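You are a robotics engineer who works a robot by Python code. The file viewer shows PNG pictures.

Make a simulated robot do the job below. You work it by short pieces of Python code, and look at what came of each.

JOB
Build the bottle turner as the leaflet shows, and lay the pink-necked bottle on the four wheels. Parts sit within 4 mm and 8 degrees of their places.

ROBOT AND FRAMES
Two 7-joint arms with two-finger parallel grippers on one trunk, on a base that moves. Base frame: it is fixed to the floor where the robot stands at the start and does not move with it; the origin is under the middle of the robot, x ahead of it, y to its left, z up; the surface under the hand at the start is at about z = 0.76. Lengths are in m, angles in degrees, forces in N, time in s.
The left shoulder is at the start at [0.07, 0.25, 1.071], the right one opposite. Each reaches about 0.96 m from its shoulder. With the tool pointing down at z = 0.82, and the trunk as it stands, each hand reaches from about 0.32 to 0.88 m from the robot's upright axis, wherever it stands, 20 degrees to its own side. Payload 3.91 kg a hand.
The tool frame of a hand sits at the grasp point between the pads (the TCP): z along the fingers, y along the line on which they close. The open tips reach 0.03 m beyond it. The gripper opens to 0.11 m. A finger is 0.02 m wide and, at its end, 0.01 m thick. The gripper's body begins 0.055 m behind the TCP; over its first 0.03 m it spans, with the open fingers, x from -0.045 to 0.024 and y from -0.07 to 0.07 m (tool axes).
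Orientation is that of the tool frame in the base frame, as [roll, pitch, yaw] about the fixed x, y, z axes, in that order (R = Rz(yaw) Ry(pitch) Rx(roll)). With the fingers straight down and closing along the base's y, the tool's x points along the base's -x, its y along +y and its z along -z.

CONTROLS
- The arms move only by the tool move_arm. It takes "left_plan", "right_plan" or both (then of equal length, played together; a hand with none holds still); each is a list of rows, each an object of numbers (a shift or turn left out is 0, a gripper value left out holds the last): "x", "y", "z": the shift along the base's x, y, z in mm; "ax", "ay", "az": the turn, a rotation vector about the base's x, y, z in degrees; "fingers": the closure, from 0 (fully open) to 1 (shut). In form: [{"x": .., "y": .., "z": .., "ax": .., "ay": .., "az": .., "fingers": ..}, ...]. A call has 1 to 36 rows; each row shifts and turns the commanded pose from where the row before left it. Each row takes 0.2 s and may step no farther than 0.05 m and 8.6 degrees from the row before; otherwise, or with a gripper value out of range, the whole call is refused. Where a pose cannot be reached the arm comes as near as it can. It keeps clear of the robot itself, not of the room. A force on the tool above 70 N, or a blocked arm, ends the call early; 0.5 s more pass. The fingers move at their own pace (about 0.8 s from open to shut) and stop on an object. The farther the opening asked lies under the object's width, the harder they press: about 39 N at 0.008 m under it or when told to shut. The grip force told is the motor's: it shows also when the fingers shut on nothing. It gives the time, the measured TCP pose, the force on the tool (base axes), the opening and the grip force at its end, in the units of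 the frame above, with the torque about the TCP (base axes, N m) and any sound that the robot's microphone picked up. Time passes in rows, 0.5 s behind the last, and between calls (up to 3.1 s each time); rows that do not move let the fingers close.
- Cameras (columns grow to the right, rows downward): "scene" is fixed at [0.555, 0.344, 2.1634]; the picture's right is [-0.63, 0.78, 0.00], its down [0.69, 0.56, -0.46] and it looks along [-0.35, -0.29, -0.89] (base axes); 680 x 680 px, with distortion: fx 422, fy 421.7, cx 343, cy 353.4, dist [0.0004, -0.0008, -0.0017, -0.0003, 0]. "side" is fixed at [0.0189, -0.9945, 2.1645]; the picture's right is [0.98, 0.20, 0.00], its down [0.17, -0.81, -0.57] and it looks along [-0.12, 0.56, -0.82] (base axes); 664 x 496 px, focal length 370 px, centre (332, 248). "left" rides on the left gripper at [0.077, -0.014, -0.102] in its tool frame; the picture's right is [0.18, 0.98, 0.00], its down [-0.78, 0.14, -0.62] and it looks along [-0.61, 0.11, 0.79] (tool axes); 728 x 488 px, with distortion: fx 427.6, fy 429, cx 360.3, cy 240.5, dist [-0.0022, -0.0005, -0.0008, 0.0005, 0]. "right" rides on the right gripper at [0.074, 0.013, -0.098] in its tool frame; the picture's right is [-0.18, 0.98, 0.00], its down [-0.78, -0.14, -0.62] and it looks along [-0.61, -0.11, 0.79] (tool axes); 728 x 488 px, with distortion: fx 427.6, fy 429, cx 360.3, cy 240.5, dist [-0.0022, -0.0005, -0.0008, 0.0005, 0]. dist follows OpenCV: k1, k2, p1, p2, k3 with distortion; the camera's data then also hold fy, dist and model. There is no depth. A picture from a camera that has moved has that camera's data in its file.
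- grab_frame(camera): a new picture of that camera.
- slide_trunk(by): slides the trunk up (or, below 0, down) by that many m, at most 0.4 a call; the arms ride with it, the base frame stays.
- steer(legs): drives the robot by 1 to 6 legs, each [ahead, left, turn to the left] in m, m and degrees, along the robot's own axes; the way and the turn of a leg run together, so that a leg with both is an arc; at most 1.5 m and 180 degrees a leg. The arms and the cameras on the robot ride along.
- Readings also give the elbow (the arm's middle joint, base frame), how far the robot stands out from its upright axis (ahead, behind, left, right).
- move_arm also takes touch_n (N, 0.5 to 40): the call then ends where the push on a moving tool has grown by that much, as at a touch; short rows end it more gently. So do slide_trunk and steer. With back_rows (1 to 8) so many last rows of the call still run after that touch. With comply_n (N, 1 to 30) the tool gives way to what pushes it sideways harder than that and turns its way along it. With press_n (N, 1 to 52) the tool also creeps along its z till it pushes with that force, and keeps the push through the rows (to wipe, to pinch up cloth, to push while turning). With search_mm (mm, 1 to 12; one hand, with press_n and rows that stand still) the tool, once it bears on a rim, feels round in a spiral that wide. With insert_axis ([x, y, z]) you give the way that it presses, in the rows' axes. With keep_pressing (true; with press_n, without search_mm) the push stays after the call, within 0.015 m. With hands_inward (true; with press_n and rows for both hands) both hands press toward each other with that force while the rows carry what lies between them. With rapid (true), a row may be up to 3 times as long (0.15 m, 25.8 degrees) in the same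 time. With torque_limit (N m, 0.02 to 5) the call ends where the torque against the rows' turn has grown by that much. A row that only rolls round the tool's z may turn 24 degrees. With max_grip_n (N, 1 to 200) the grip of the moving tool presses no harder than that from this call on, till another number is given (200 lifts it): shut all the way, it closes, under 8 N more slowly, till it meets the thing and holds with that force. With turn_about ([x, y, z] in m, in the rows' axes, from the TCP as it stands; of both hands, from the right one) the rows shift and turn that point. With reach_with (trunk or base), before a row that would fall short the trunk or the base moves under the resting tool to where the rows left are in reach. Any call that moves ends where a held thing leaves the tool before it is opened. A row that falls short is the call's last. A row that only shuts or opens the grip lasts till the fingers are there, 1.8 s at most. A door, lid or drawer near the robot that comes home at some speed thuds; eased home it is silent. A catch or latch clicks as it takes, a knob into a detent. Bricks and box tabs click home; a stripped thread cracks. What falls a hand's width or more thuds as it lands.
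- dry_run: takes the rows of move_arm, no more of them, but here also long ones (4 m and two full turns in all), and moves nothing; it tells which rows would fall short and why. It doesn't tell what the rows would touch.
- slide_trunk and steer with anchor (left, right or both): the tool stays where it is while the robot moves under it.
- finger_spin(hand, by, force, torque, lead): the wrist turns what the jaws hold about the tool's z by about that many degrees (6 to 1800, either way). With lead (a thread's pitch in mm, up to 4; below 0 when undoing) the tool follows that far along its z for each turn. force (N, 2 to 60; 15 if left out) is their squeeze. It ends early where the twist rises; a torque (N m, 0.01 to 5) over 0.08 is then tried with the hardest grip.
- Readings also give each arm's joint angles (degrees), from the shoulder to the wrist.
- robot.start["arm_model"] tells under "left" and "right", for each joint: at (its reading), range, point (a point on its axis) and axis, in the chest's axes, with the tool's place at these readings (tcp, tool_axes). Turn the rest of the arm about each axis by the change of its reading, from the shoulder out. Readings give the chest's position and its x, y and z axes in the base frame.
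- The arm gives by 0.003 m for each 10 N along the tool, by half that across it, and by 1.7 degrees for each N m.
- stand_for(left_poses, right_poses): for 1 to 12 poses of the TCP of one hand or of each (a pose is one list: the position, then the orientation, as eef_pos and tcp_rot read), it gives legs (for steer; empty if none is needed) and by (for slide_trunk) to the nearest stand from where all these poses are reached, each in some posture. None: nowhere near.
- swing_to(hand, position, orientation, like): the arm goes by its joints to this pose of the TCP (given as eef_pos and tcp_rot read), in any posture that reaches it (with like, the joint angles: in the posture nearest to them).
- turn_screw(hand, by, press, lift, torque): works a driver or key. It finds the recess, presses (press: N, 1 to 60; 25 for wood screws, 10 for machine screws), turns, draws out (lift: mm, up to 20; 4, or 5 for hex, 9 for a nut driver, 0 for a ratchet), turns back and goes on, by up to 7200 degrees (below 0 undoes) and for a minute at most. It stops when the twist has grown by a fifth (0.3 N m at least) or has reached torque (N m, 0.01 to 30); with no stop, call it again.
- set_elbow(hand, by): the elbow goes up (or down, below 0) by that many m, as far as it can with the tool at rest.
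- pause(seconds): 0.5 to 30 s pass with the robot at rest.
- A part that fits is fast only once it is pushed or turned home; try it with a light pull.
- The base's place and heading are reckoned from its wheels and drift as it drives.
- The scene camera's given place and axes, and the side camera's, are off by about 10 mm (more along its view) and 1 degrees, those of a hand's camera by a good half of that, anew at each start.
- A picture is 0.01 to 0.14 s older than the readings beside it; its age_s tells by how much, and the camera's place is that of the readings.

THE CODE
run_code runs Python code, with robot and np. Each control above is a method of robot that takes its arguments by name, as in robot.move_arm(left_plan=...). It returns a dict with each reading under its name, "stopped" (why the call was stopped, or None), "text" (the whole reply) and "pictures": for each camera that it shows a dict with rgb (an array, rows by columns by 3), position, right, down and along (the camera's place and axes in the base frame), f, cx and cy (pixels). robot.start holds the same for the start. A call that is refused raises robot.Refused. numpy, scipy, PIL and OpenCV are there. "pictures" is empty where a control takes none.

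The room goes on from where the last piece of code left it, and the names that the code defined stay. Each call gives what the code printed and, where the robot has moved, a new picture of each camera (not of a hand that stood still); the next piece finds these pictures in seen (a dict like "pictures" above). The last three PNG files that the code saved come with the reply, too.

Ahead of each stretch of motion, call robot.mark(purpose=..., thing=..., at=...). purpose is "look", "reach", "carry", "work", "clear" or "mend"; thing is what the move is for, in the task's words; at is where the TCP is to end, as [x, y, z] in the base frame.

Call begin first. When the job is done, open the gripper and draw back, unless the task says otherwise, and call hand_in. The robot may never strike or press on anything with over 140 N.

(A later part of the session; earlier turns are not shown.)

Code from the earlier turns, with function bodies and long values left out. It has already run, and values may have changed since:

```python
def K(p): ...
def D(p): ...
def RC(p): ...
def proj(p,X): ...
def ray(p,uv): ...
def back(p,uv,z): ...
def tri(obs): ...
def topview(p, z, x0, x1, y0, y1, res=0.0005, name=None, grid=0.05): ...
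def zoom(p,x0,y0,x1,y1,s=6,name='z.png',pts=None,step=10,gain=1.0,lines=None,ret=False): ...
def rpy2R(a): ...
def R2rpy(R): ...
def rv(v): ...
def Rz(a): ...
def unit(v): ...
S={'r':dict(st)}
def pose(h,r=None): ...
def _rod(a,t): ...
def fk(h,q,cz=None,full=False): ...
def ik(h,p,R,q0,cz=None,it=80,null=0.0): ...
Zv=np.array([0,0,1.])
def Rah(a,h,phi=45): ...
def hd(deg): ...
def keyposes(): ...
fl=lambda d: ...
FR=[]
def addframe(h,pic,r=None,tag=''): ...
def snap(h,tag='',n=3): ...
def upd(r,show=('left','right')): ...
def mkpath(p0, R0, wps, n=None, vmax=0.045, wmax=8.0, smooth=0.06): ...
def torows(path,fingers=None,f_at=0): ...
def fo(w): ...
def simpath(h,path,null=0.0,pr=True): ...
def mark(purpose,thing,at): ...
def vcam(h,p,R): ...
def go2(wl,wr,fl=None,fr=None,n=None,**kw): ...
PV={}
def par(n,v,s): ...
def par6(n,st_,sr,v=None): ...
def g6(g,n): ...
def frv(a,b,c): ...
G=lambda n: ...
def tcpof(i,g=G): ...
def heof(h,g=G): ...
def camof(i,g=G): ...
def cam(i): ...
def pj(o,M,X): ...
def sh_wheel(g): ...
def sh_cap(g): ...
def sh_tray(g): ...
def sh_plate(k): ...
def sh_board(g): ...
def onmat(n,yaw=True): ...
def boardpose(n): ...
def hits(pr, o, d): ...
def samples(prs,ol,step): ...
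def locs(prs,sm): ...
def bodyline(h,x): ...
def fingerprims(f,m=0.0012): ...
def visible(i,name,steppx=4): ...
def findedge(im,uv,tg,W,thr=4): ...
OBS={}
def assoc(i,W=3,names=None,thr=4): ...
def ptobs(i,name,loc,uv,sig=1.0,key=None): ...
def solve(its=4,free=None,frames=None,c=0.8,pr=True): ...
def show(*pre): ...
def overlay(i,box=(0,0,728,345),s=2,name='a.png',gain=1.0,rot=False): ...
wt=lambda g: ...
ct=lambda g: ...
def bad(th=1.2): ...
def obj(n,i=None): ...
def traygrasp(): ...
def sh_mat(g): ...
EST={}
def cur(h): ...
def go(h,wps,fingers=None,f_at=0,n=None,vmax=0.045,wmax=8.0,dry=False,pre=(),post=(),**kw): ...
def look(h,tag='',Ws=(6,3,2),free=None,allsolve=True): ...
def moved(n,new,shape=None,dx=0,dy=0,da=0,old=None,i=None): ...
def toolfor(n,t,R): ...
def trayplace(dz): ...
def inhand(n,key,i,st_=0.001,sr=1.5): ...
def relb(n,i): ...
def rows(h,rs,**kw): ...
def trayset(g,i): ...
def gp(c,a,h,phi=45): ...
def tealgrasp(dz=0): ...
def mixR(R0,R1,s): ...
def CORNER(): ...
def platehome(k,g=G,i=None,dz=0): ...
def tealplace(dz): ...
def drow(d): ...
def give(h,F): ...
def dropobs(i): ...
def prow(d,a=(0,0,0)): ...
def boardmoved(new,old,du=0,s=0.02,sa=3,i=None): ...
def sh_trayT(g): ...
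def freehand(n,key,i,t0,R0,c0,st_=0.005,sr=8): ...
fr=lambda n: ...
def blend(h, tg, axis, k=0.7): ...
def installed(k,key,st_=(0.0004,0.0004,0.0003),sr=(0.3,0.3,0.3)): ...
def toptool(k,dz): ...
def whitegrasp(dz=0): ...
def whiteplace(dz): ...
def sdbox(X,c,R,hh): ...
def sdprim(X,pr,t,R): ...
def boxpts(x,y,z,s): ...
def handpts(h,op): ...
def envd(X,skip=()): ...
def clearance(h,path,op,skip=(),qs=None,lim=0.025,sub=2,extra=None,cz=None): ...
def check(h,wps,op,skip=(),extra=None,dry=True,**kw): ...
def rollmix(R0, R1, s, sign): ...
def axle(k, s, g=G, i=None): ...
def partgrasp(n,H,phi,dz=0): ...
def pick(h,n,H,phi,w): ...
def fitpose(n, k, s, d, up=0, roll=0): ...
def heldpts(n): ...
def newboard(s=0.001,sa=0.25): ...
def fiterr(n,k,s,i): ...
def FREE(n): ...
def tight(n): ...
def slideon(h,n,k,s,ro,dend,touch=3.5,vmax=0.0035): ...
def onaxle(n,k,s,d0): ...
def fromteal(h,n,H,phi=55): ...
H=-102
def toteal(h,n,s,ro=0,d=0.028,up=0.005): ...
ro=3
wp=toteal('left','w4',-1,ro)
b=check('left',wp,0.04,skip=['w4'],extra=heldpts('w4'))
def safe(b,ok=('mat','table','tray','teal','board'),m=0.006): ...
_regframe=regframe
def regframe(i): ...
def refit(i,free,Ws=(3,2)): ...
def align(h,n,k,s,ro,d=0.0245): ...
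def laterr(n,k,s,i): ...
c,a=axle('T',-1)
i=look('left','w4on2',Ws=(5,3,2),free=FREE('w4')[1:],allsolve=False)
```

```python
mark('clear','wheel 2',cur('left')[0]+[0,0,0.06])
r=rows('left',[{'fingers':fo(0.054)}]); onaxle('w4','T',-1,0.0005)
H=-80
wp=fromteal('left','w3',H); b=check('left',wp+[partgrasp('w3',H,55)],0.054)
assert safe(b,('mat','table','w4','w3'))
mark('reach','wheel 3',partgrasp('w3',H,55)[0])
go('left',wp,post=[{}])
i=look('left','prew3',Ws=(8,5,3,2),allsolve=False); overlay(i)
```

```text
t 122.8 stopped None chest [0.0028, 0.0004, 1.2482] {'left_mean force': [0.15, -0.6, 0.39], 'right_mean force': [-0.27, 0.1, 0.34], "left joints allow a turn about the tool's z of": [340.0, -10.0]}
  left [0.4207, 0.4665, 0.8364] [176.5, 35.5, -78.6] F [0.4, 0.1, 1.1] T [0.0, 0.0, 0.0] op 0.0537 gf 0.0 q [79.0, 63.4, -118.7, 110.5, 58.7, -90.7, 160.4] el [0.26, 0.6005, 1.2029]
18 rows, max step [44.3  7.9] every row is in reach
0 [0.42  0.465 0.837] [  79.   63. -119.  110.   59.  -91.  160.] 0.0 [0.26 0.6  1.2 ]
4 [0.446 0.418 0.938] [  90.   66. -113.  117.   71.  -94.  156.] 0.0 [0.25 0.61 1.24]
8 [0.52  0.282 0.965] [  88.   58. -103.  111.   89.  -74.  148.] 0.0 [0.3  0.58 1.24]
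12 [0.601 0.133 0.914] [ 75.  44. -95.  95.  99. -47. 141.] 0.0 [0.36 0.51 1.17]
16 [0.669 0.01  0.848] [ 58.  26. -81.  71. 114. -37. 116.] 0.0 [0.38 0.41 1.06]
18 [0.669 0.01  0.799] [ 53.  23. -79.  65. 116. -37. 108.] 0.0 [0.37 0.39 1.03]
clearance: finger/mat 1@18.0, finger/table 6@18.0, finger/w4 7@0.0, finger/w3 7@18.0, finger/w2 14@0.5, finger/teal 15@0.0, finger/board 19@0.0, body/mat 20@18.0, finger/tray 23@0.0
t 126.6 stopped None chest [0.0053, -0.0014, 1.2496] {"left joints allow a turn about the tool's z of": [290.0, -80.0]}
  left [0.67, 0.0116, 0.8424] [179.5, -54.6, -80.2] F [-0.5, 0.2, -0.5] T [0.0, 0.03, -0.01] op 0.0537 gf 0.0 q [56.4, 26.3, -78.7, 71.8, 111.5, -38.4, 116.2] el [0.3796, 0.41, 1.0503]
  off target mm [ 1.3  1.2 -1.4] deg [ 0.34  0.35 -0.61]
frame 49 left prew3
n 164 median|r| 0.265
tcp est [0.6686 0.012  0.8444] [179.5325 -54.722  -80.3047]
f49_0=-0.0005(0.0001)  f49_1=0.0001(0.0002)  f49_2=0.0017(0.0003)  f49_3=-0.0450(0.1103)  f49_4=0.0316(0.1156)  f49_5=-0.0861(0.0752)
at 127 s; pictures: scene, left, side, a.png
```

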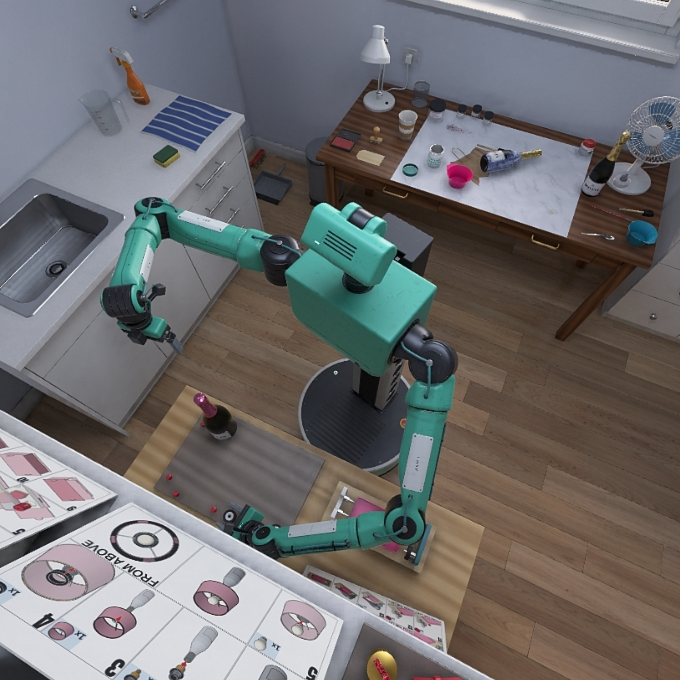

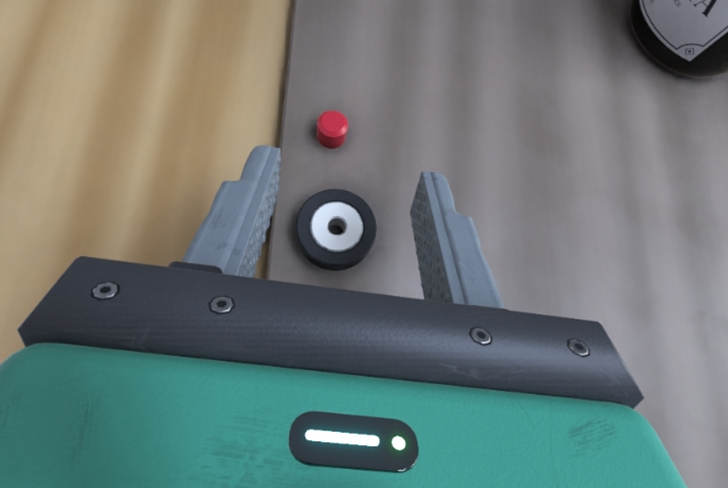

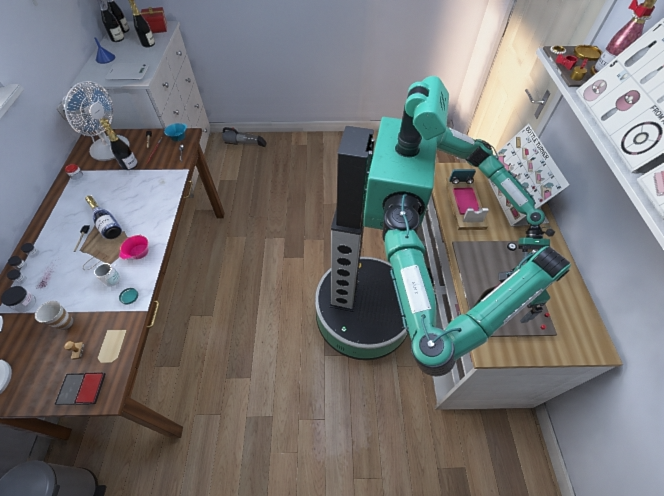

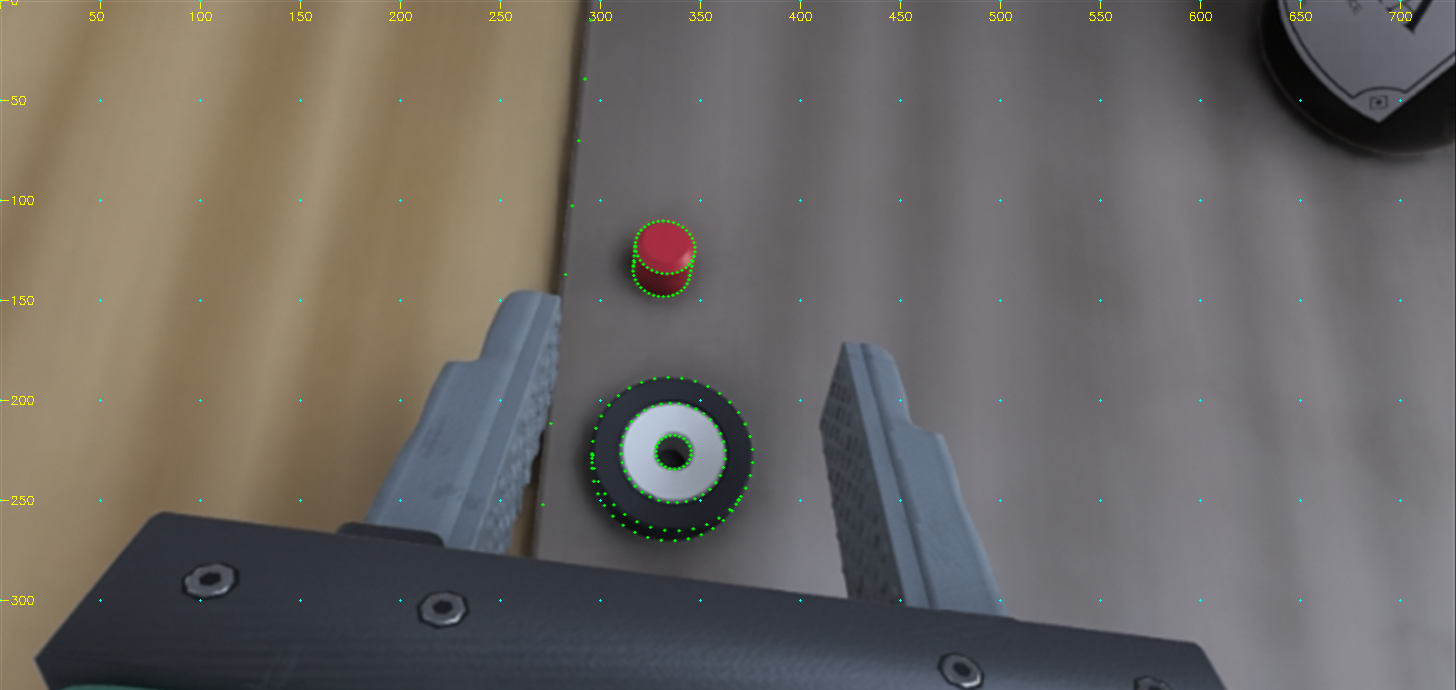

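```python
i=pick('left','w3',H,55,0.03); tight('w3')
def towhite(h,n,s,ro=0,sign=1,d=0.028,up=0.003):
    p0,R0=cur(h); p1,R1=fitpose(n,'W',s,d,up,ro); m=lambda x:rollmix(R0,R1,x,sign)
    return [(p0+[0,0,0.04],R0,2),(p0*0.9+p1*0.1+[0,0,0.10],m(0.08)),(np.r_[(p0*0.4+p1*0.6)[:2],0.965],m(0.6)),(np.r_[(p0*0.04+p1*0.96)[:2],0.95],m(0.95)),(p1+[0,0,0.05],R1),(p1,R1,2.5)]
ro=0; wp=towhite('left','w3',-1,ro); b=check('left',wp,0.04,skip=['w3'],extra=heldpts('w3'))
assert 0.037<S['r']['left_opening']<0.041 and safe(b,('mat','table'),0.005)
mark('carry','wheel 3',fitpose('w3','W',-1,0,0,ro)[0])
go('left',wp,post=[{}]); newboard()
i=look('left','w3pre',Ws=(8,5,3,2),free=FREE('w3')); overlay(i,(100,20,580,310),2.8,gain=1.3); fiterr('w3','W',-1,i); show(S['iW'],S['B'])
```

```text
t 128.0 stopped None chest [0.0053, -0.0014, 1.25] {"left joints allow a turn about the tool's z of": [280.0, -90.0]}
  left [0.6695, 0.0097, 0.7982] [179.8, -55.0, -79.7] F [0.2, 0.2, 0.7] T [-0.01, -0.01, -0.01] op 0.0537 gf 0.1 q [52.6, 23.5, -77.8, 65.8, 113.8, -37.2, 109.4] el [0.368, 0.3915, 1.0266]
  off target mm [ 0.8 -0.7 -0.6] deg [-0.02  0.11  0.14]
t 128.5 stopped None chest [0.0052, -0.0014, 1.25] {'left_mean force': [-0.1, 0.09, 0.53], 'right_mean force': [-0.1, 0.16, 0.14], "left joints allow a turn about the tool's z of": [280.0, -90.0]}
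  left [0.6684, 0.011, 0.7977] [179.8, -54.9, -79.4] F [0.6, -0.4, 0.4] T [0.0, 0.0, -0.01] op 0.0385 gf 35.3 q [52.6, 23.6, -77.9, 66.0, 113.6, -37.1, 109.6] el [0.368, 0.3915, 1.0266]
frame 50 left w3grip
n 162 median|r| 0.183
tcp est [0.6679 0.0102 0.7976] [179.8176 -54.9474 -79.5221]
f50_0=-0.0012(0.0002)  f50_1=-0.0004(0.0003)  f50_2=-0.0005(0.0003)  f50_3=0.0396(0.1150)  f50_4=0.0383(0.1165)  f50_5=-0.0373(0.1160)
w3x=0.6718(0.0000)  w3y=-0.0070(0.0000)  w3gx=0.6710(0.0001)  w3gy=-0.0071(0.0001)
in hand [-0.0101 -0.0001  0.0286] [ 0.8186  0.0018 -0.5743] corner [-0.01    0.      0.0298]
29 rows, max step [41.8  7.8] every row is in reach
0 [0.668 0.01  0.798] [ 52.  23. -78.  65. 114. -37. 109.] 0.0 [0.37 0.39 1.03]
4 [0.65  0.035 0.891] [ 60.  33. -81.  82. 108. -37. 114.] 0.0 [0.37 0.45 1.08]
8 [0.61  0.088 0.923] [ 61.  42. -79.  93. 104. -42.  89.] 0.0 [0.34 0.5  1.1 ]
12 [0.572 0.139 0.943] [ 60.  51. -78. 103. 101. -46.  63.] 0.0 [0.3  0.55 1.12]
16 [0.534 0.19  0.964] [ 60.  61. -76. 112.  98. -47.  35.] 0.0 [0.26 0.59 1.15]
20 [0.493 0.245 0.958] [ 57.  70. -75. 116. 100. -49.  -0.] 0.0 [0.21 0.62 1.17]
24 [0.452 0.3   0.951] [ 53.  79. -74. 121. 100. -48. -36.] 0.0 [0.15 0.64 1.2 ]
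28 [0.44  0.316 0.872] [ 47.  77. -79. 116.  97. -41. -53.] 0.0 [0.15 0.63 1.18]
29 [0.44  0.316 0.864] [ 46.  77. -79. 115.  97. -40. -53.] 0.0001 [0.15 0.63 1.18]
clearance: finger/mat -1@0.0, part/mat 0@0.0, finger/table 5@0.0, part/table 5@0.0, part/white 8@27.5, finger/white 11@29.0, body/mat 19@0.0, body/table 25@0.0
t 135.1 stopped None chest [0.0025, 0.0001, 1.251] {"left joints allow a turn about the tool's z of": [120.0, -220.0]}
  left [0.4407, 0.3155, 0.8629] [-179.7, 35.0, 103.8] F [-0.7, 0.7, -0.1] T [0.01, 0.01, -0.01] op 0.0385 gf 35.4 q [46.3, 76.7, -78.9, 115.1, 96.5, -39.9, -52.6] el [0.1508, 0.6361, 1.1772]
  off target mm [ 0.7 -0.9 -1. ] deg [-0.01  0.25  0.06]
frame 51 left w3pre
n 264 median|r| 0.189
n 8966 median|r| 0.187
n 8966 median|r| 0.187
tcp est [0.4399 0.3165 0.863 ] [-179.7984   34.94    103.7365]
f51_0=-0.0001(0.0005)  f51_1=0.0005(0.0006)  f51_2=0.0000(0.0003)  f51_3=0.0117(0.0912)  f51_4=0.0224(0.0768)  f51_5=-0.0196(0.0919)
before collar 27.32  side 0.03  up 2.82 mm; tilt side -0.04 up -1.11 deg
iW9_0=0.0001(0.0002)  iW9_1=-0.0002(0.0002)  iW9_2=0.0001(0.0003)  iW9_3=-0.0475(0.2406)  iW9_4=0.6947(0.5674)  iW9_5=0.0032(0.0911)
B9_x=0.4049(0.0005)  B9_y=0.3685(0.0006)  B9_yaw=103.5287(0.1549)
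at 135 s; pictures: scene, left, side, a.png
```

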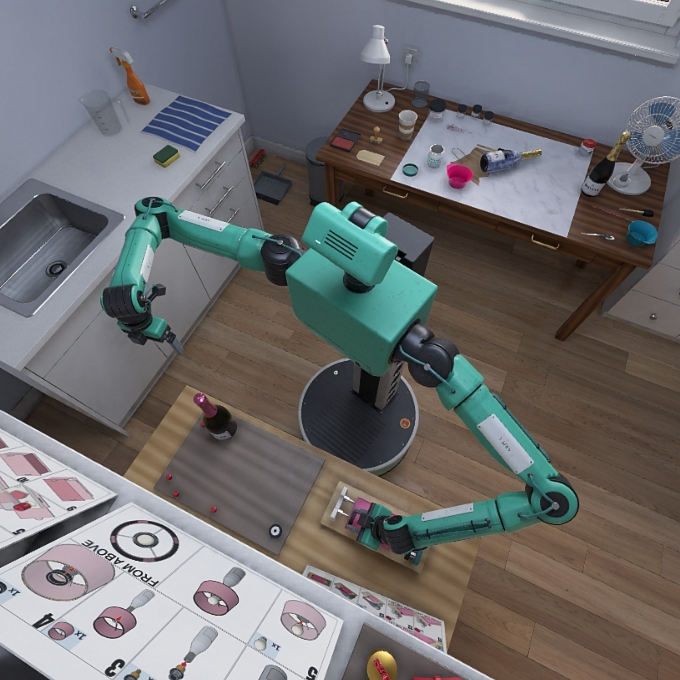

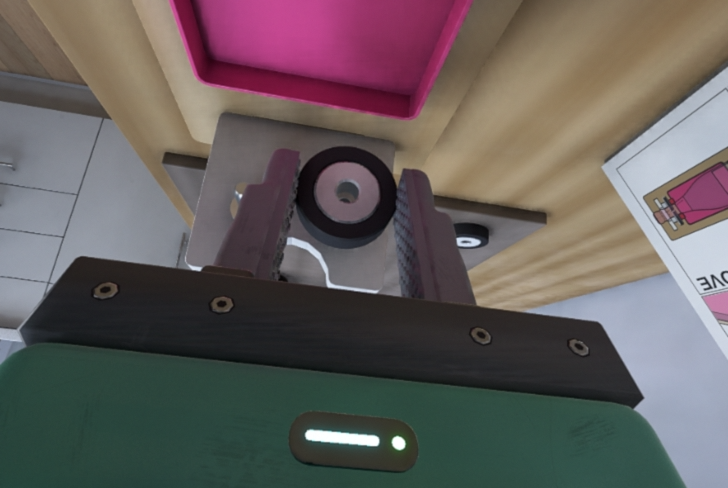

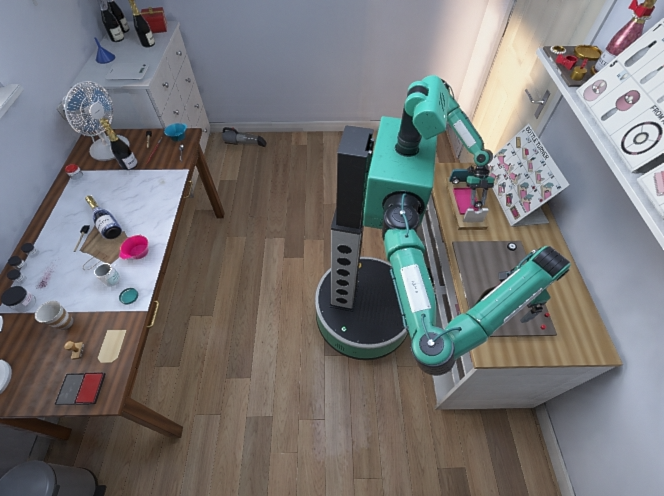

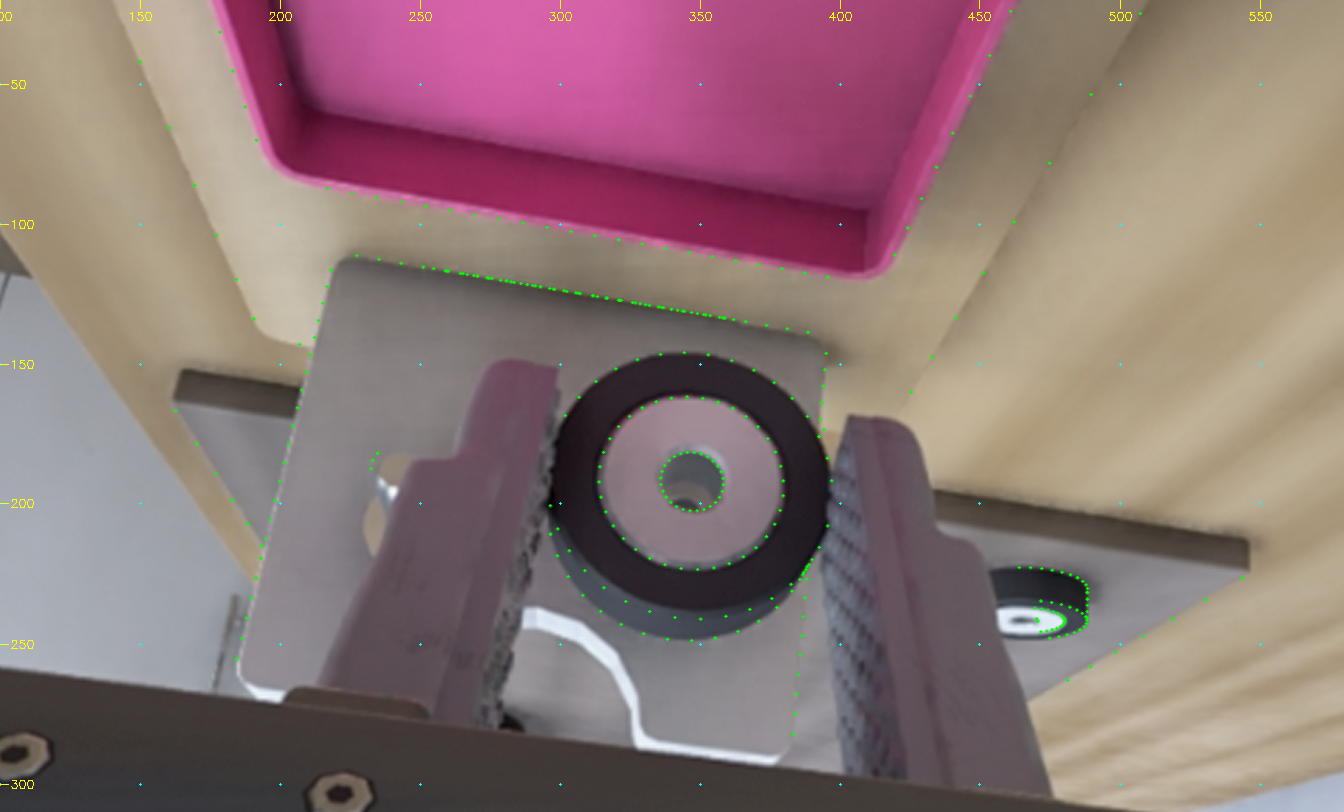

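```python
def bodyline(h,x): return (254+x*0.1235) if h=='left' else (347-x*0.1215)
def fingerprims(f,m=0.0007):
    o=[]
    for s in(-1,1):
        y0=f['op']/2-m*0.5
        o.append(('B',0,s*(y0+0.006),G('fw')+m,0.006,-0.07,G('fz')+m+0.001)); o.append(('B',0,s*(y0+0.0078),G('fw')+m+0.0005,0.0078,-0.07,G('fz')-0.019))
    return o
PV[S['iW']+'4']=-0.3
refit(51,FREE('w3'),(3,2,2)); fiterr('w3','W',-1,51); show(S['iW']); overlay(51,(170,100,430,310),5,gain=1.3)
```

```text
before collar 27.53  side -0.28  up 2.19 mm; tilt side 0.21 up -0.62 deg
iW9_0=0.0000(0.0001)  iW9_1=-0.0002(0.0002)  iW9_2=0.0002(0.0002)  iW9_3=0.1529(0.2144)  iW9_4=0.2114(0.2432)  iW9_5=0.0010(0.0845)
at 135 s; pictures: a.png
```

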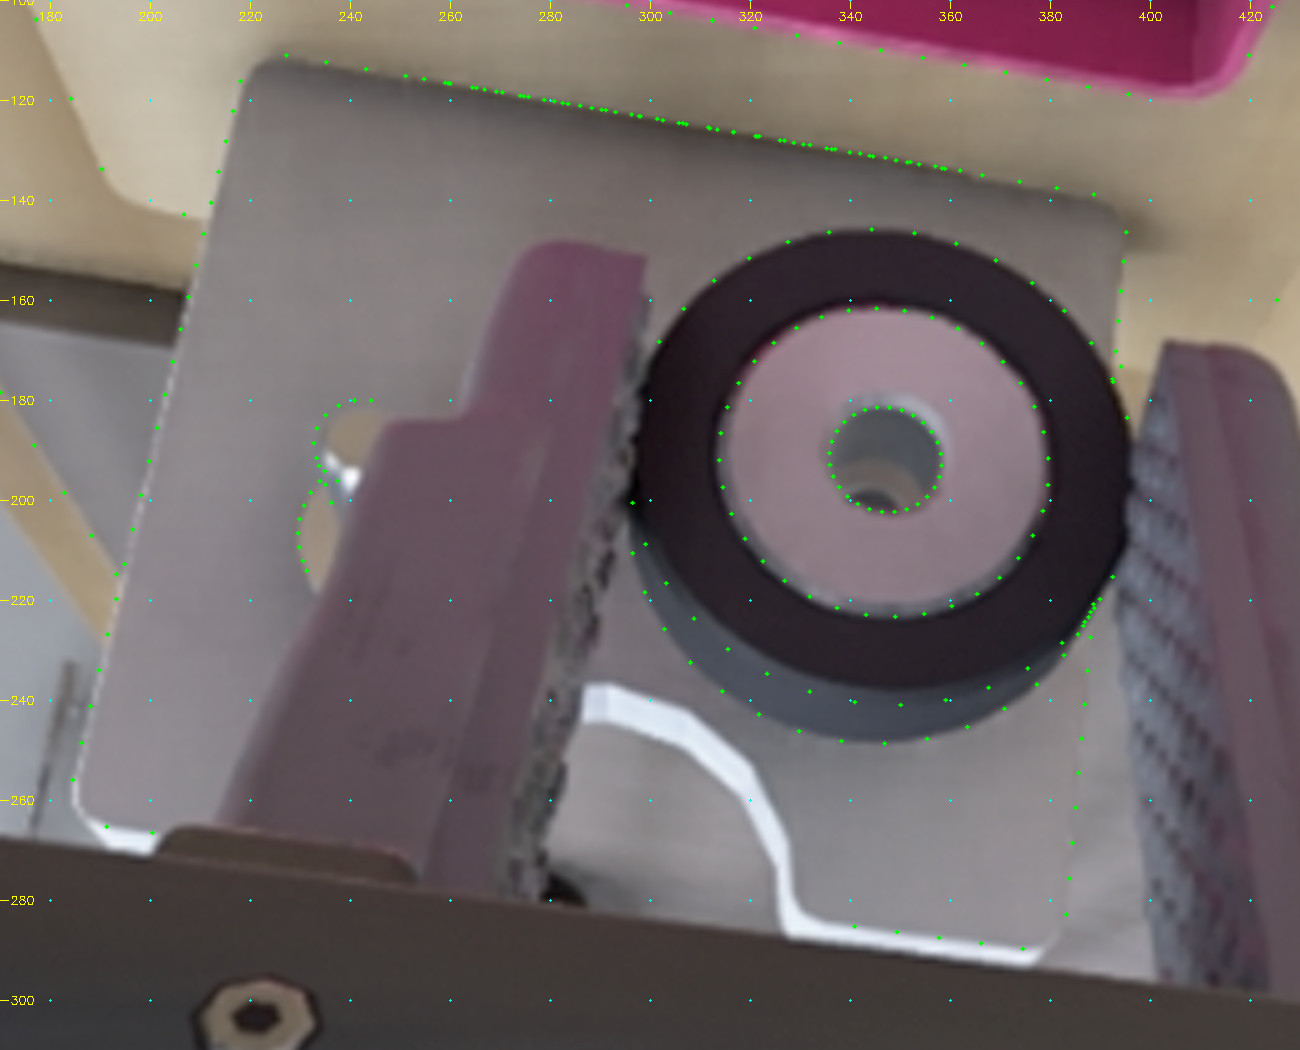

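```python
def slideon2(h,n,k,s,ro,dend,touch=4.2,vmax=0.0035,up=0):
    return go(h,[fitpose(n,k,s,0.0245,up,ro)+(1.5,),fitpose(n,k,s,0.018,up,ro)+(1.6,),fitpose(n,k,s,dend,up,ro)],vmax=vmax,touch_n=touch,post=[{},{}])
mark('work','wheel 3',fitpose('w3','W',-1,0,0,ro)[0])
slideon2('left','w3','W',-1,ro,-0.0016,up=0.0003); newboard()
i=look('left','w3on',Ws=(5,3,2),free=FREE('w3')[1:],allsolve=False); overlay(i,(100,20,580,310),2.8,gain=1.3); fiterr('w3','W',-1,i); dropobs(i)
```

```text
t 138.1 stopped None chest [0.0024, 0.0001, 1.251] {'left_mean force': [-0.77, 0.62, 0.2], 'right_mean force': [-0.03, -0.49, -0.25], "left joints allow a turn about the tool's z of": [120.0, -220.0]}
  left [0.4475, 0.288, 0.8612] [180.0, 35.4, 103.2] F [-1.1, 0.1, -0.2] T [0.01, -0.02, -0.04] op 0.0385 gf 35.0 q [46.7, 73.3, -78.8, 115.5, 92.4, -40.2, -47.8] el [0.1685, 0.6269, 1.1622]
  off target mm [ 0.6 -0.3  0.4] deg [ 0.16  0.04 -0.23]
frame 52 left w3on
n 360 median|r| 0.28
tcp est [0.4475 0.2885 0.8607] [179.9535  35.4343 103.1695]
f52_0=0.0002(0.0004)  f52_1=0.0001(0.0005)  f52_2=-0.0008(0.0002)  f52_3=-0.0475(0.0838)  f52_4=0.0260(0.0615)  f52_5=0.0257(0.0881)
before collar -1.64  side 0.35  up 0.03 mm; tilt side -0.64 up -0.06 deg
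at 138 s; pictures: scene, left, side, a.png
```

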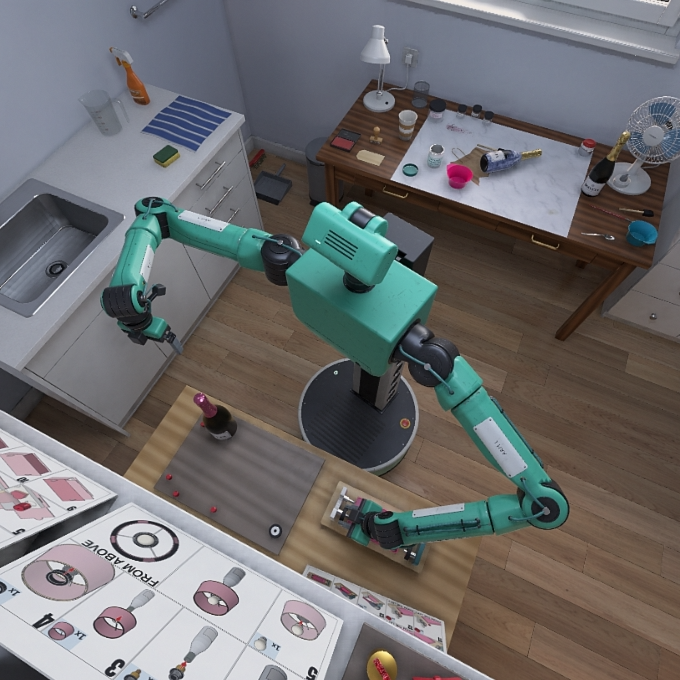

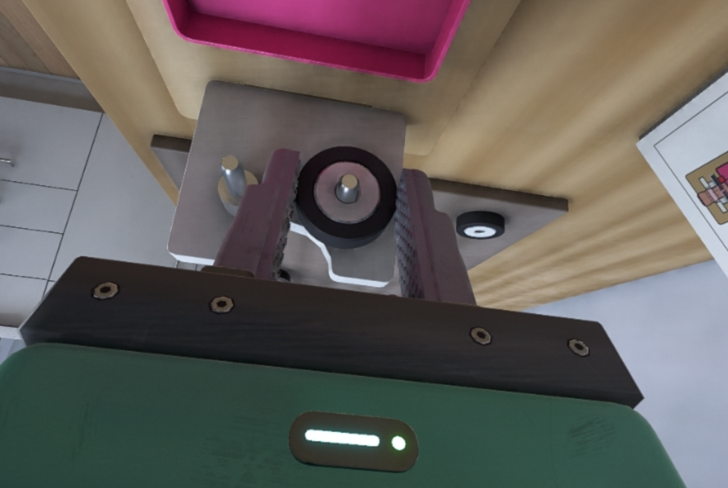

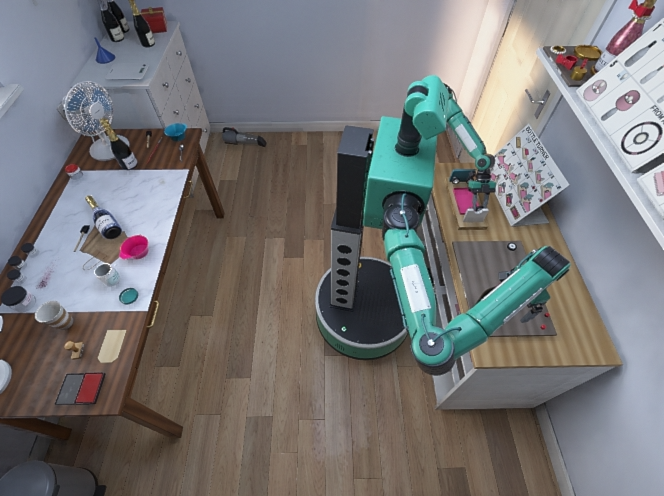

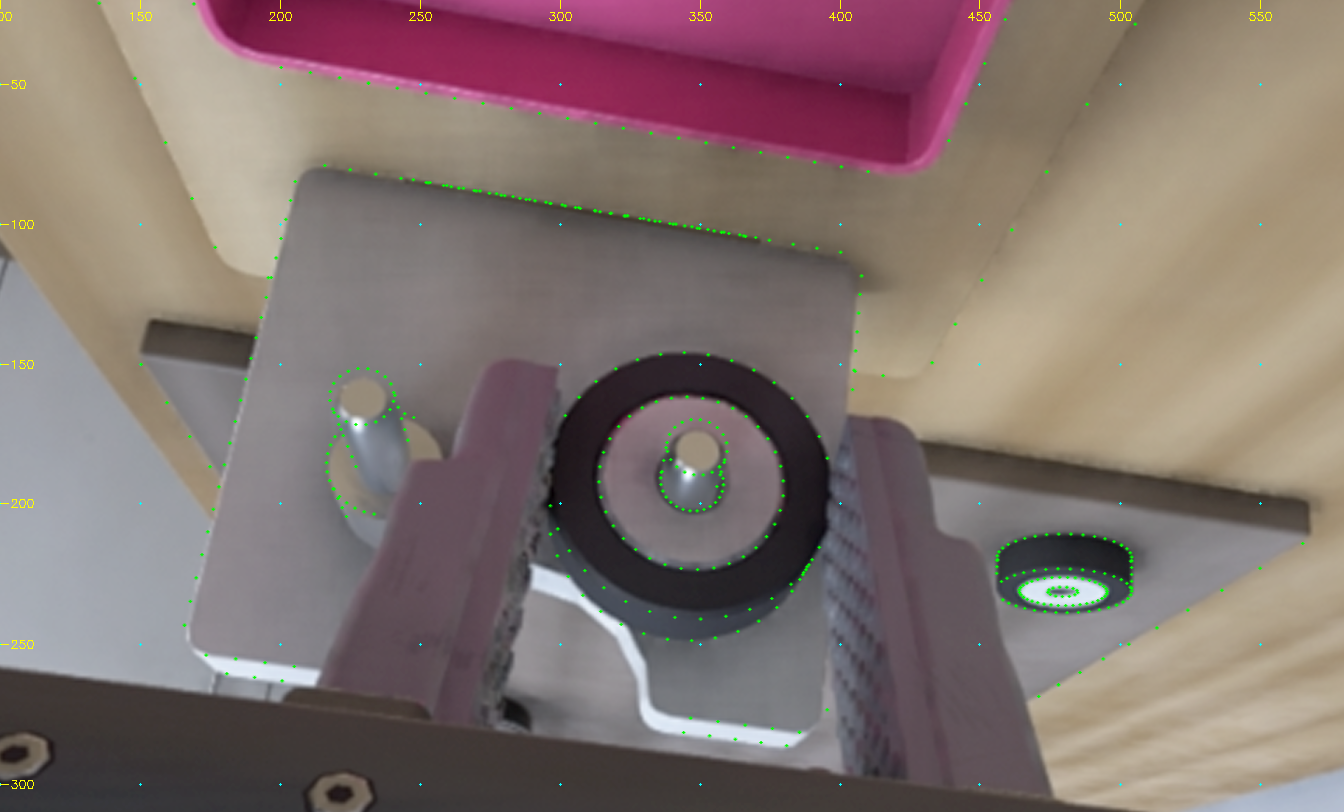

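```python
c,a=axle('W',-1)
r=rows('left',[prow(0.8*a),{},{}])
mark('clear','wheel 3',cur('left')[0]+[0,0,0.06])
r=rows('left',[{'fingers':fo(0.047)}]); onaxle('w3','W',-1,0.0005)
def fromwhite(h,n,H,phi=55,sign=1,out=None):
    p0,R0=cur(h); p1,R1=partgrasp(n,H,phi,0.045); m=lambda x:rollmix(R0,R1,x,sign) if sign else mixR(R0,R1,x)
    pa=p0-0.045*R0[:,2] if out is None else p0+out
    return [(pa,R0,1.5),(np.r_[(pa*0.93+p1*0.07)[:2],0.955],m(0.08)),(np.r_[(pa*0.55+p1*0.45)[:2],0.96],m(0.5)),(np.r_[(pa*0.06+p1*0.94)[:2],0.90],m(0.96)),(p1+[0,0,0.012],R1),(p1,R1,3)]
for H in(0,20):
    wp=fromwhite('left','w1',H,sign=0); b=check('left',wp+[partgrasp('w1',H,55)],0.047,dry=H==20)
```

```text
t 138.8 stopped None chest [0.0024, 0.0001, 1.251] {'left_mean force': [-0.48, 0.82, -0.04], 'right_mean force': [0.05, -0.05, 0.0], "left joints allow a turn about the tool's z of": [120.0, -220.0]}
  left [0.4475, 0.2879, 0.8613] [-179.9, 35.4, 103.2] F [-1.7, 0.8, 0.9] T [0.02, 0.02, 0.0] op 0.0385 gf 35.1 q [46.7, 73.3, -78.8, 115.5, 92.4, -40.2, -47.8] el [0.1685, 0.6269, 1.1622]
t 139.4 stopped None chest [0.0026, -0.0, 1.251] {'left_mean force': [0.01, 0.26, 0.02], 'right_mean force': [-0.01, 0.16, -0.16], "left joints allow a turn about the tool's z of": [120.0, -220.0]}
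  left [0.4477, 0.2885, 0.8622] [-179.9, 35.4, 103.2] F [-0.3, 0.2, 1.0] T [0.02, -0.02, 0.01] op 0.0466 gf 0.1 q [46.8, 73.2, -78.8, 115.5, 92.4, -40.3, -47.7] el [0.1713, 0.6292, 1.1601]
22 rows, max step [37.1  7.7] 
0 [0.448 0.288 0.861] [ 47.  73. -79. 115.  93. -40. -48.] 0.0 [0.17 0.63 1.16]
4 [0.455 0.297 0.955] [ 56.  77. -74. 123.  89. -53. -47.] 0.0 [0.16 0.63 1.19]
8 [0.489 0.258 0.958] [ 61.  66. -77. 125.  65. -66. -50.] 0.0 [0.23 0.61 1.17]
12 [0.525 0.216 0.95 ] [ 64.  55. -83. 125.  43. -75. -60.] 0.0 [0.29 0.57 1.15]
16 [0.564 0.17  0.918] [ 64.  45. -93. 120.  20. -76. -73.] 0.0 [0.34 0.52 1.12]
20 [0.597 0.132 0.847] [  61.   36. -102.  107.   -1.  -71.  -80.] 0.0 [0.36 0.47 1.09]
22 [0.597 0.132 0.799] [  57.   34. -103.  101.   -5.  -67.  -77.] 0.0 [0.35 0.46 1.06]
clearance: finger/mat 1@22.0, finger/white 1@0.0, finger/w3 3@0.0, finger/w1 4@22.0, finger/table 6@22.0, body/mat 20@22.0
20 rows, max step [39.6  7.9] every row is in reach
0 [0.448 0.288 0.861] [ 47.  73. -79. 115.  93. -40. -48.] 0.0 [0.17 0.63 1.16]
4 [0.457 0.295 0.955] [ 56.  76. -74. 123.  88. -55. -44.] 0.0 [0.17 0.63 1.19]
8 [0.495 0.249 0.959] [ 63.  61. -78. 125.  62. -74. -43.] 0.0 [0.26 0.59 1.16]
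12 [0.538 0.198 0.94 ] [ 68.  46. -89. 121.  39. -87. -52.] 0.0 [0.34 0.52 1.14]
16 [0.583 0.143 0.904] [  70.   32. -102.  111.   17.  -92.  -63.] 0.0 [0.4  0.44 1.13]
20 [0.598 0.126 0.799] [  63.   25. -109.   96.    6.  -86.  -62.] 0.0 [0.4  0.4  1.08]
clearance: finger/mat 1@20.0, finger/white 1@0.0, finger/w3 3@0.5, finger/w1 4@20.0, finger/table 6@20.0, body/mat 20@20.0
at 140 s; pictures: scene, left, side
```

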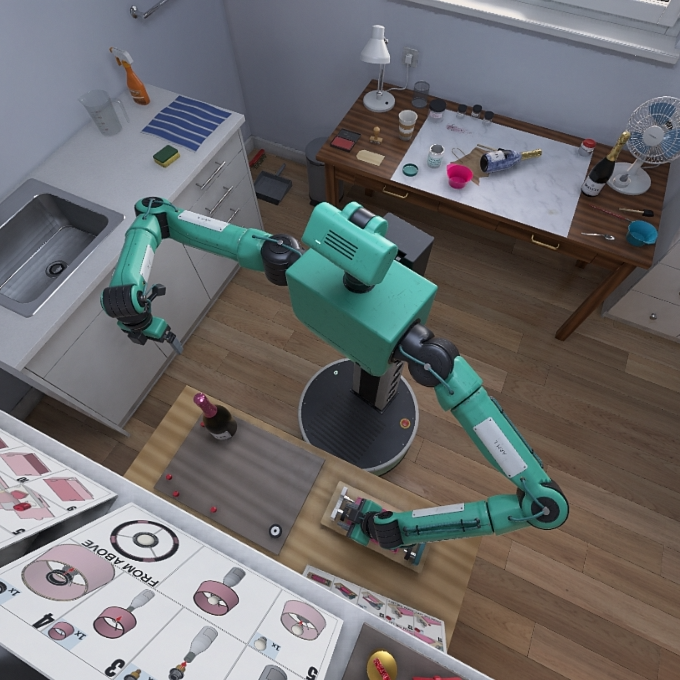

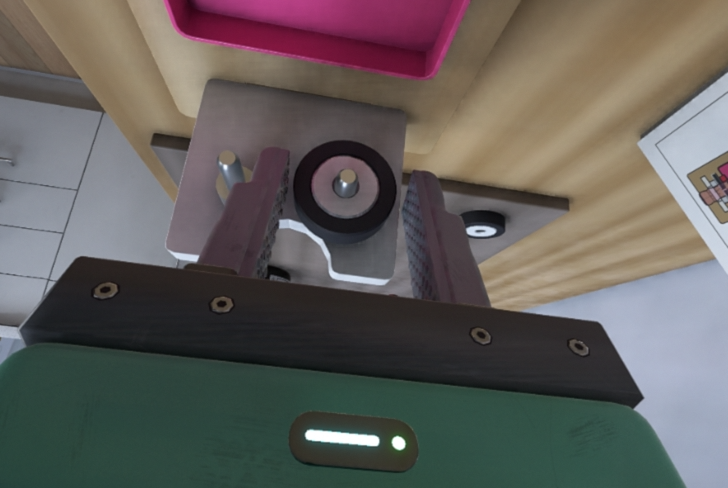

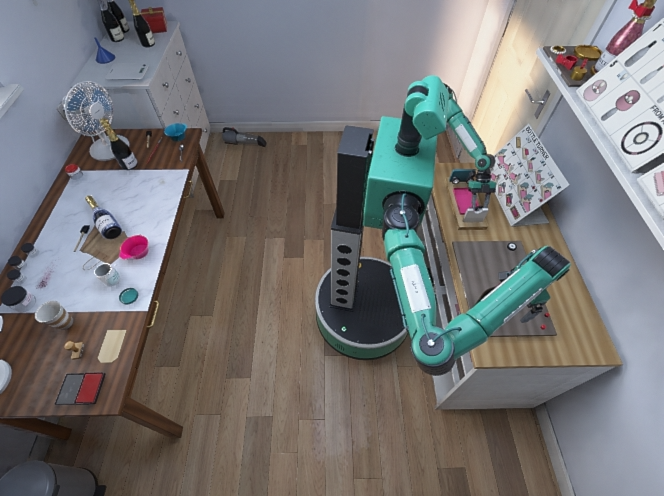

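```python
def fromwhite(h,n,H,phi=55,sign=1,out=None):
    p0,R0=cur(h); p1,R1=partgrasp(n,H,phi,0.045); m=lambda x:rollmix(R0,R1,x,sign) if sign else mixR(R0,R1,x)
    pa=p0-0.045*R0[:,2] if out is None else p0+out
    return [(pa,R0,2.6),(np.r_[(pa*0.93+p1*0.07)[:2],0.955],m(0.08)),(np.r_[(pa*0.55+p1*0.45)[:2],0.96],m(0.5)),(np.r_[(pa*0.06+p1*0.94)[:2],0.90],m(0.96)),(p1+[0,0,0.012],R1),(p1,R1,3)]
H=6
mark('reach','wheel 4',partgrasp('w1',H,55)[0])
go('left',fromwhite('left','w1',H,sign=0),fingers=fo(0.055),f_at=7,post=[{}])
i=look('left','prew1',Ws=(8,5,3,2),allsolve=False); overlay(i)
clearance('left',[cur('left'),partgrasp('w1',H,55)],0.054,lim=0.05)
c,a=axle('W',1)
for th in(50,55):
    hh=rv(a*th)@-Zv; print(th,hh); clearance('left',[gp(c-0.03*a,a,hh,55),gp(c,a,hh,55)],0.044)
```

```text
t 144.4 stopped None chest [0.0048, -0.0003, 1.2495] {"left joints allow a turn about the tool's z of": [130.0, -290.0]}
  left [0.5983, 0.1294, 0.8448] [179.7, -55.0, 6.3] F [0.9, 0.2, 0.3] T [-0.04, 0.05, 0.04] op 0.0546 gf 0.2 q [63.5, 33.3, -105.1, 106.9, 1.1, -77.2, -74.1] el [0.3733, 0.4545, 1.0907]
  off target mm [ 1.5 -1.   1.1] deg [-0.17 -0.02  0.05]
frame 53 left prew1
n 155 median|r| 0.208
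tcp est [0.5978 0.1297 0.8446] [179.7482 -55.014    6.0932]
f53_0=0.0003(0.0002)  f53_1=-0.0000(0.0001)  f53_2=-0.0005(0.0003)  f53_3=0.0396(0.0854)  f53_4=0.0421(0.1118)  f53_5=-0.0548(0.0398)
clearance: finger/mat 1@1.0, finger/table 6@1.0, finger/w1 7@1.0, body/mat 20@1.0, body/table 26@1.0, body/board 32@1.0, forearm/white 38@1.0
50 [ 0.7439  0.183  -0.6428]
clearance: finger/w3 5@1.0, finger/tray 14@0.0, finger/white 14@1.0, finger/board 25@0.0
55 [ 0.7954  0.1958 -0.5736]
clearance: finger/w3 7@1.0, finger/tray 13@0.0, finger/white 14@1.0, finger/board 24@0.0
at 144 s; pictures: scene, left, side, a.png
```

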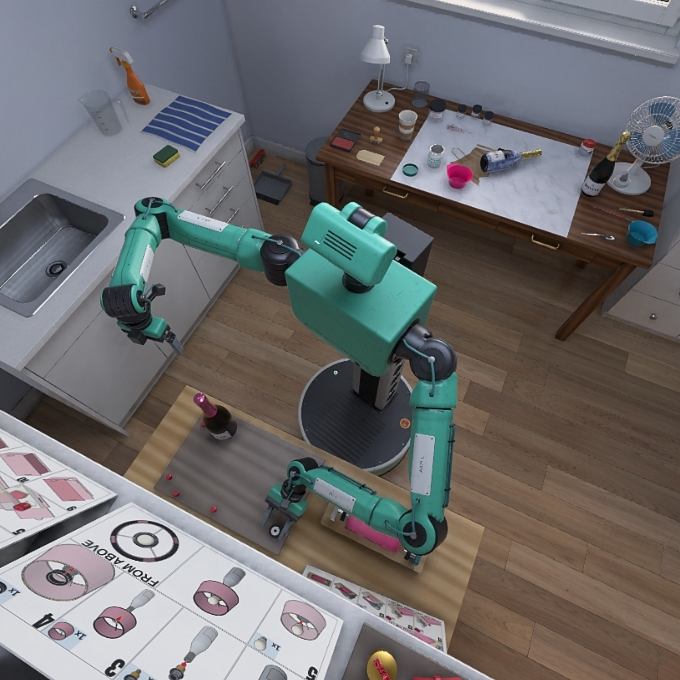

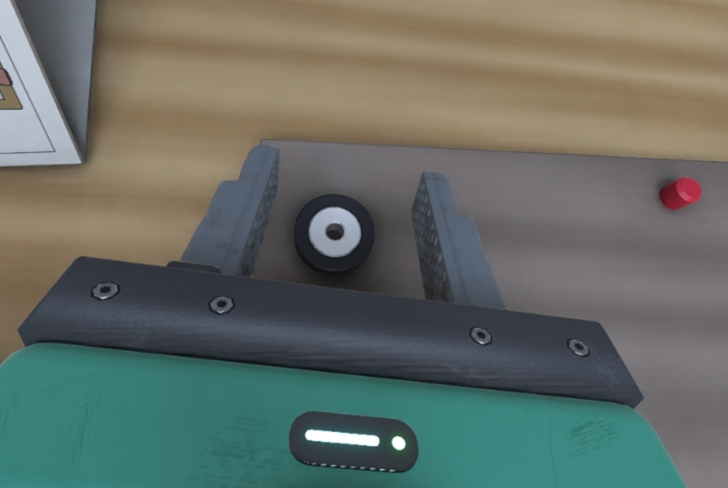

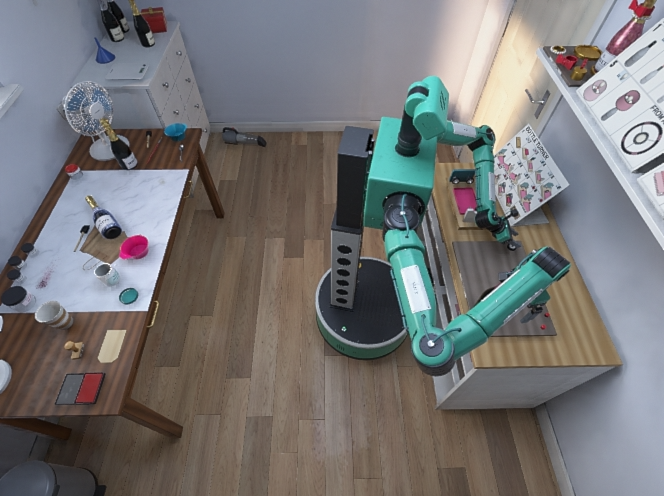

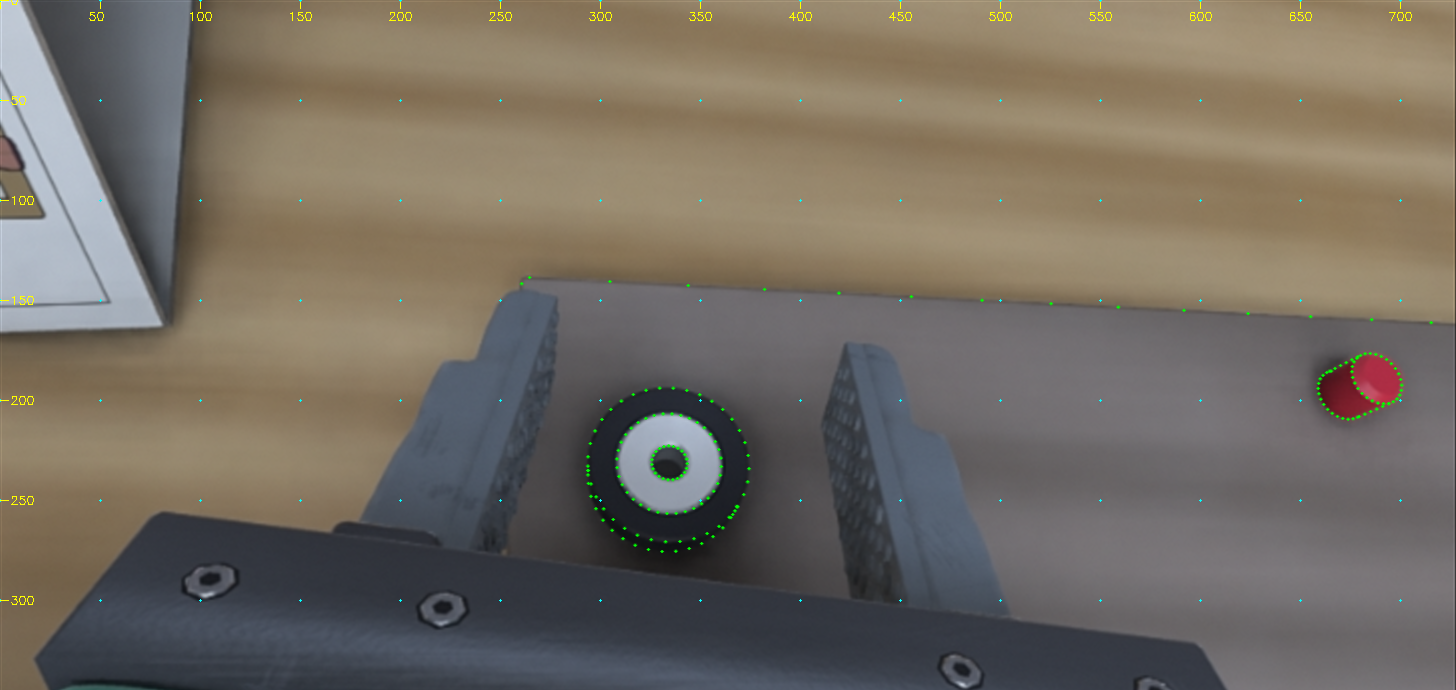

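```python
i=pick('left','w1',H,55,0.03); tight('w1')
def towhite(h,n,s,ro=0,sign=1,d=0.028,up=0.003):
    p0,R0=cur(h); p1,R1=fitpose(n,'W',s,d,up,ro); m=lambda x:rollmix(R0,R1,x,sign) if sign else mixR(R0,R1,x)
    return [(p0+[0,0,0.04],R0,2),(p0*0.92+p1*0.08+[0,0,0.115],m(0.08)),(np.r_[(p0*0.45+p1*0.55)[:2],0.965],m(0.6)),(np.r_[(p0*0.04+p1*0.96)[:2],0.95],m(0.95)),(p1+[0,0,0.05],R1),(p1,R1,2.5)]
ro=53; wp=towhite('left','w1',1,ro,0,d=0.03); b=check('left',wp+[fitpose('w1','W',1,0,0,ro)],0.04,skip=['w1'],extra=heldpts('w1'))
```

```text
t 145.7 stopped None chest [0.0048, -0.0004, 1.2494] {"left joints allow a turn about the tool's z of": [130.0, -290.0]}
  left [0.5967, 0.1307, 0.799] [179.4, -55.0, 6.4] F [-0.4, -0.3, -0.2] T [0.01, 0.01, 0.02] op 0.0546 gf 0.1 q [59.7, 31.6, -106.2, 101.3, -2.8, -74.2, -71.5] el [0.3685, 0.4459, 1.0702]
  off target mm [-0.1  0.3  0.3] deg [-0.34 -0.04 -0.09]
t 146.3 stopped None chest [0.0048, -0.0004, 1.2494] {'left_mean force': [-0.02, 0.12, 0.2], 'right_mean force': [0.34, 0.0, 0.03], "left joints allow a turn about the tool's z of": [130.0, -290.0]}
  left [0.597, 0.1307, 0.7991] [179.6, -54.8, 6.2] F [-0.3, -0.6, -0.6] T [0.0, -0.03, 0.01] op 0.0387 gf 35.7 q [59.7, 31.6, -106.2, 101.3, -2.6, -74.2, -71.6] el [0.3685, 0.4459, 1.0702]
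frame 54 left w1grip
n 112 median|r| 0.165
tcp est [0.5978 0.1303 0.799 ] [179.7327 -54.8845   6.0323]
f54_0=0.0008(0.0003)  f54_1=-0.0005(0.0004)  f54_2=-0.0002(0.0003)  f54_3=0.0342(0.1086)  f54_4=0.0168(0.1160)  f54_5=-0.0592(0.0980)
w1x=0.6144(0.0000)  w1y=0.1322(0.0000)  w1gx=0.6150(0.0003)  w1gy=0.1321(0.0003)
in hand [-0.0113 -0.0002  0.0291] [ 0.818   0.0027 -0.5752] corner [-0.01    0.      0.0298]
21 rows, max step [43.1  7.7] every row is in reach
0 [0.598 0.13  0.799] [  60.   31. -106.  101.   -2.  -74.  -72.] 0.0 [0.37 0.44 1.07]
4 [0.585 0.141 0.899] [  66.   38. -101.  115.    6.  -78.  -73.] 0.0 [0.37 0.48 1.12]
8 [0.528 0.188 0.943] [ 62.  54. -93. 130.  10. -70. -54.] 0.0 [0.29 0.56 1.13]
12 [0.464 0.241 0.962] [ 52.  72. -86. 139.   6. -52. -28.] 0.0 [0.18 0.62 1.17]
16 [0.39  0.302 0.936] [ 35.  89. -86. 139. -35. -31.  29.] 0.0 [0.09 0.65 1.23]
20 [0.386 0.296 0.855] [ 29.  80. -90. 129. -52. -34.  44.] 0.0 [0.11 0.64 1.17]
21 [0.391 0.278 0.854] [ 30.  77. -90. 130. -48. -36.  39.] 0.0 [0.12 0.63 1.16]
clearance: part/mat 0@0.0, finger/mat 1@0.0, part/w3 3@21.0, finger/w3 5@21.0, part/table 5@0.0, finger/table 6@0.0, part/white 9@19.5, finger/white 12@19.5, finger/tray 15@21.0, body/mat 21@0.0
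at 146 s; pictures: scene, left, side
```

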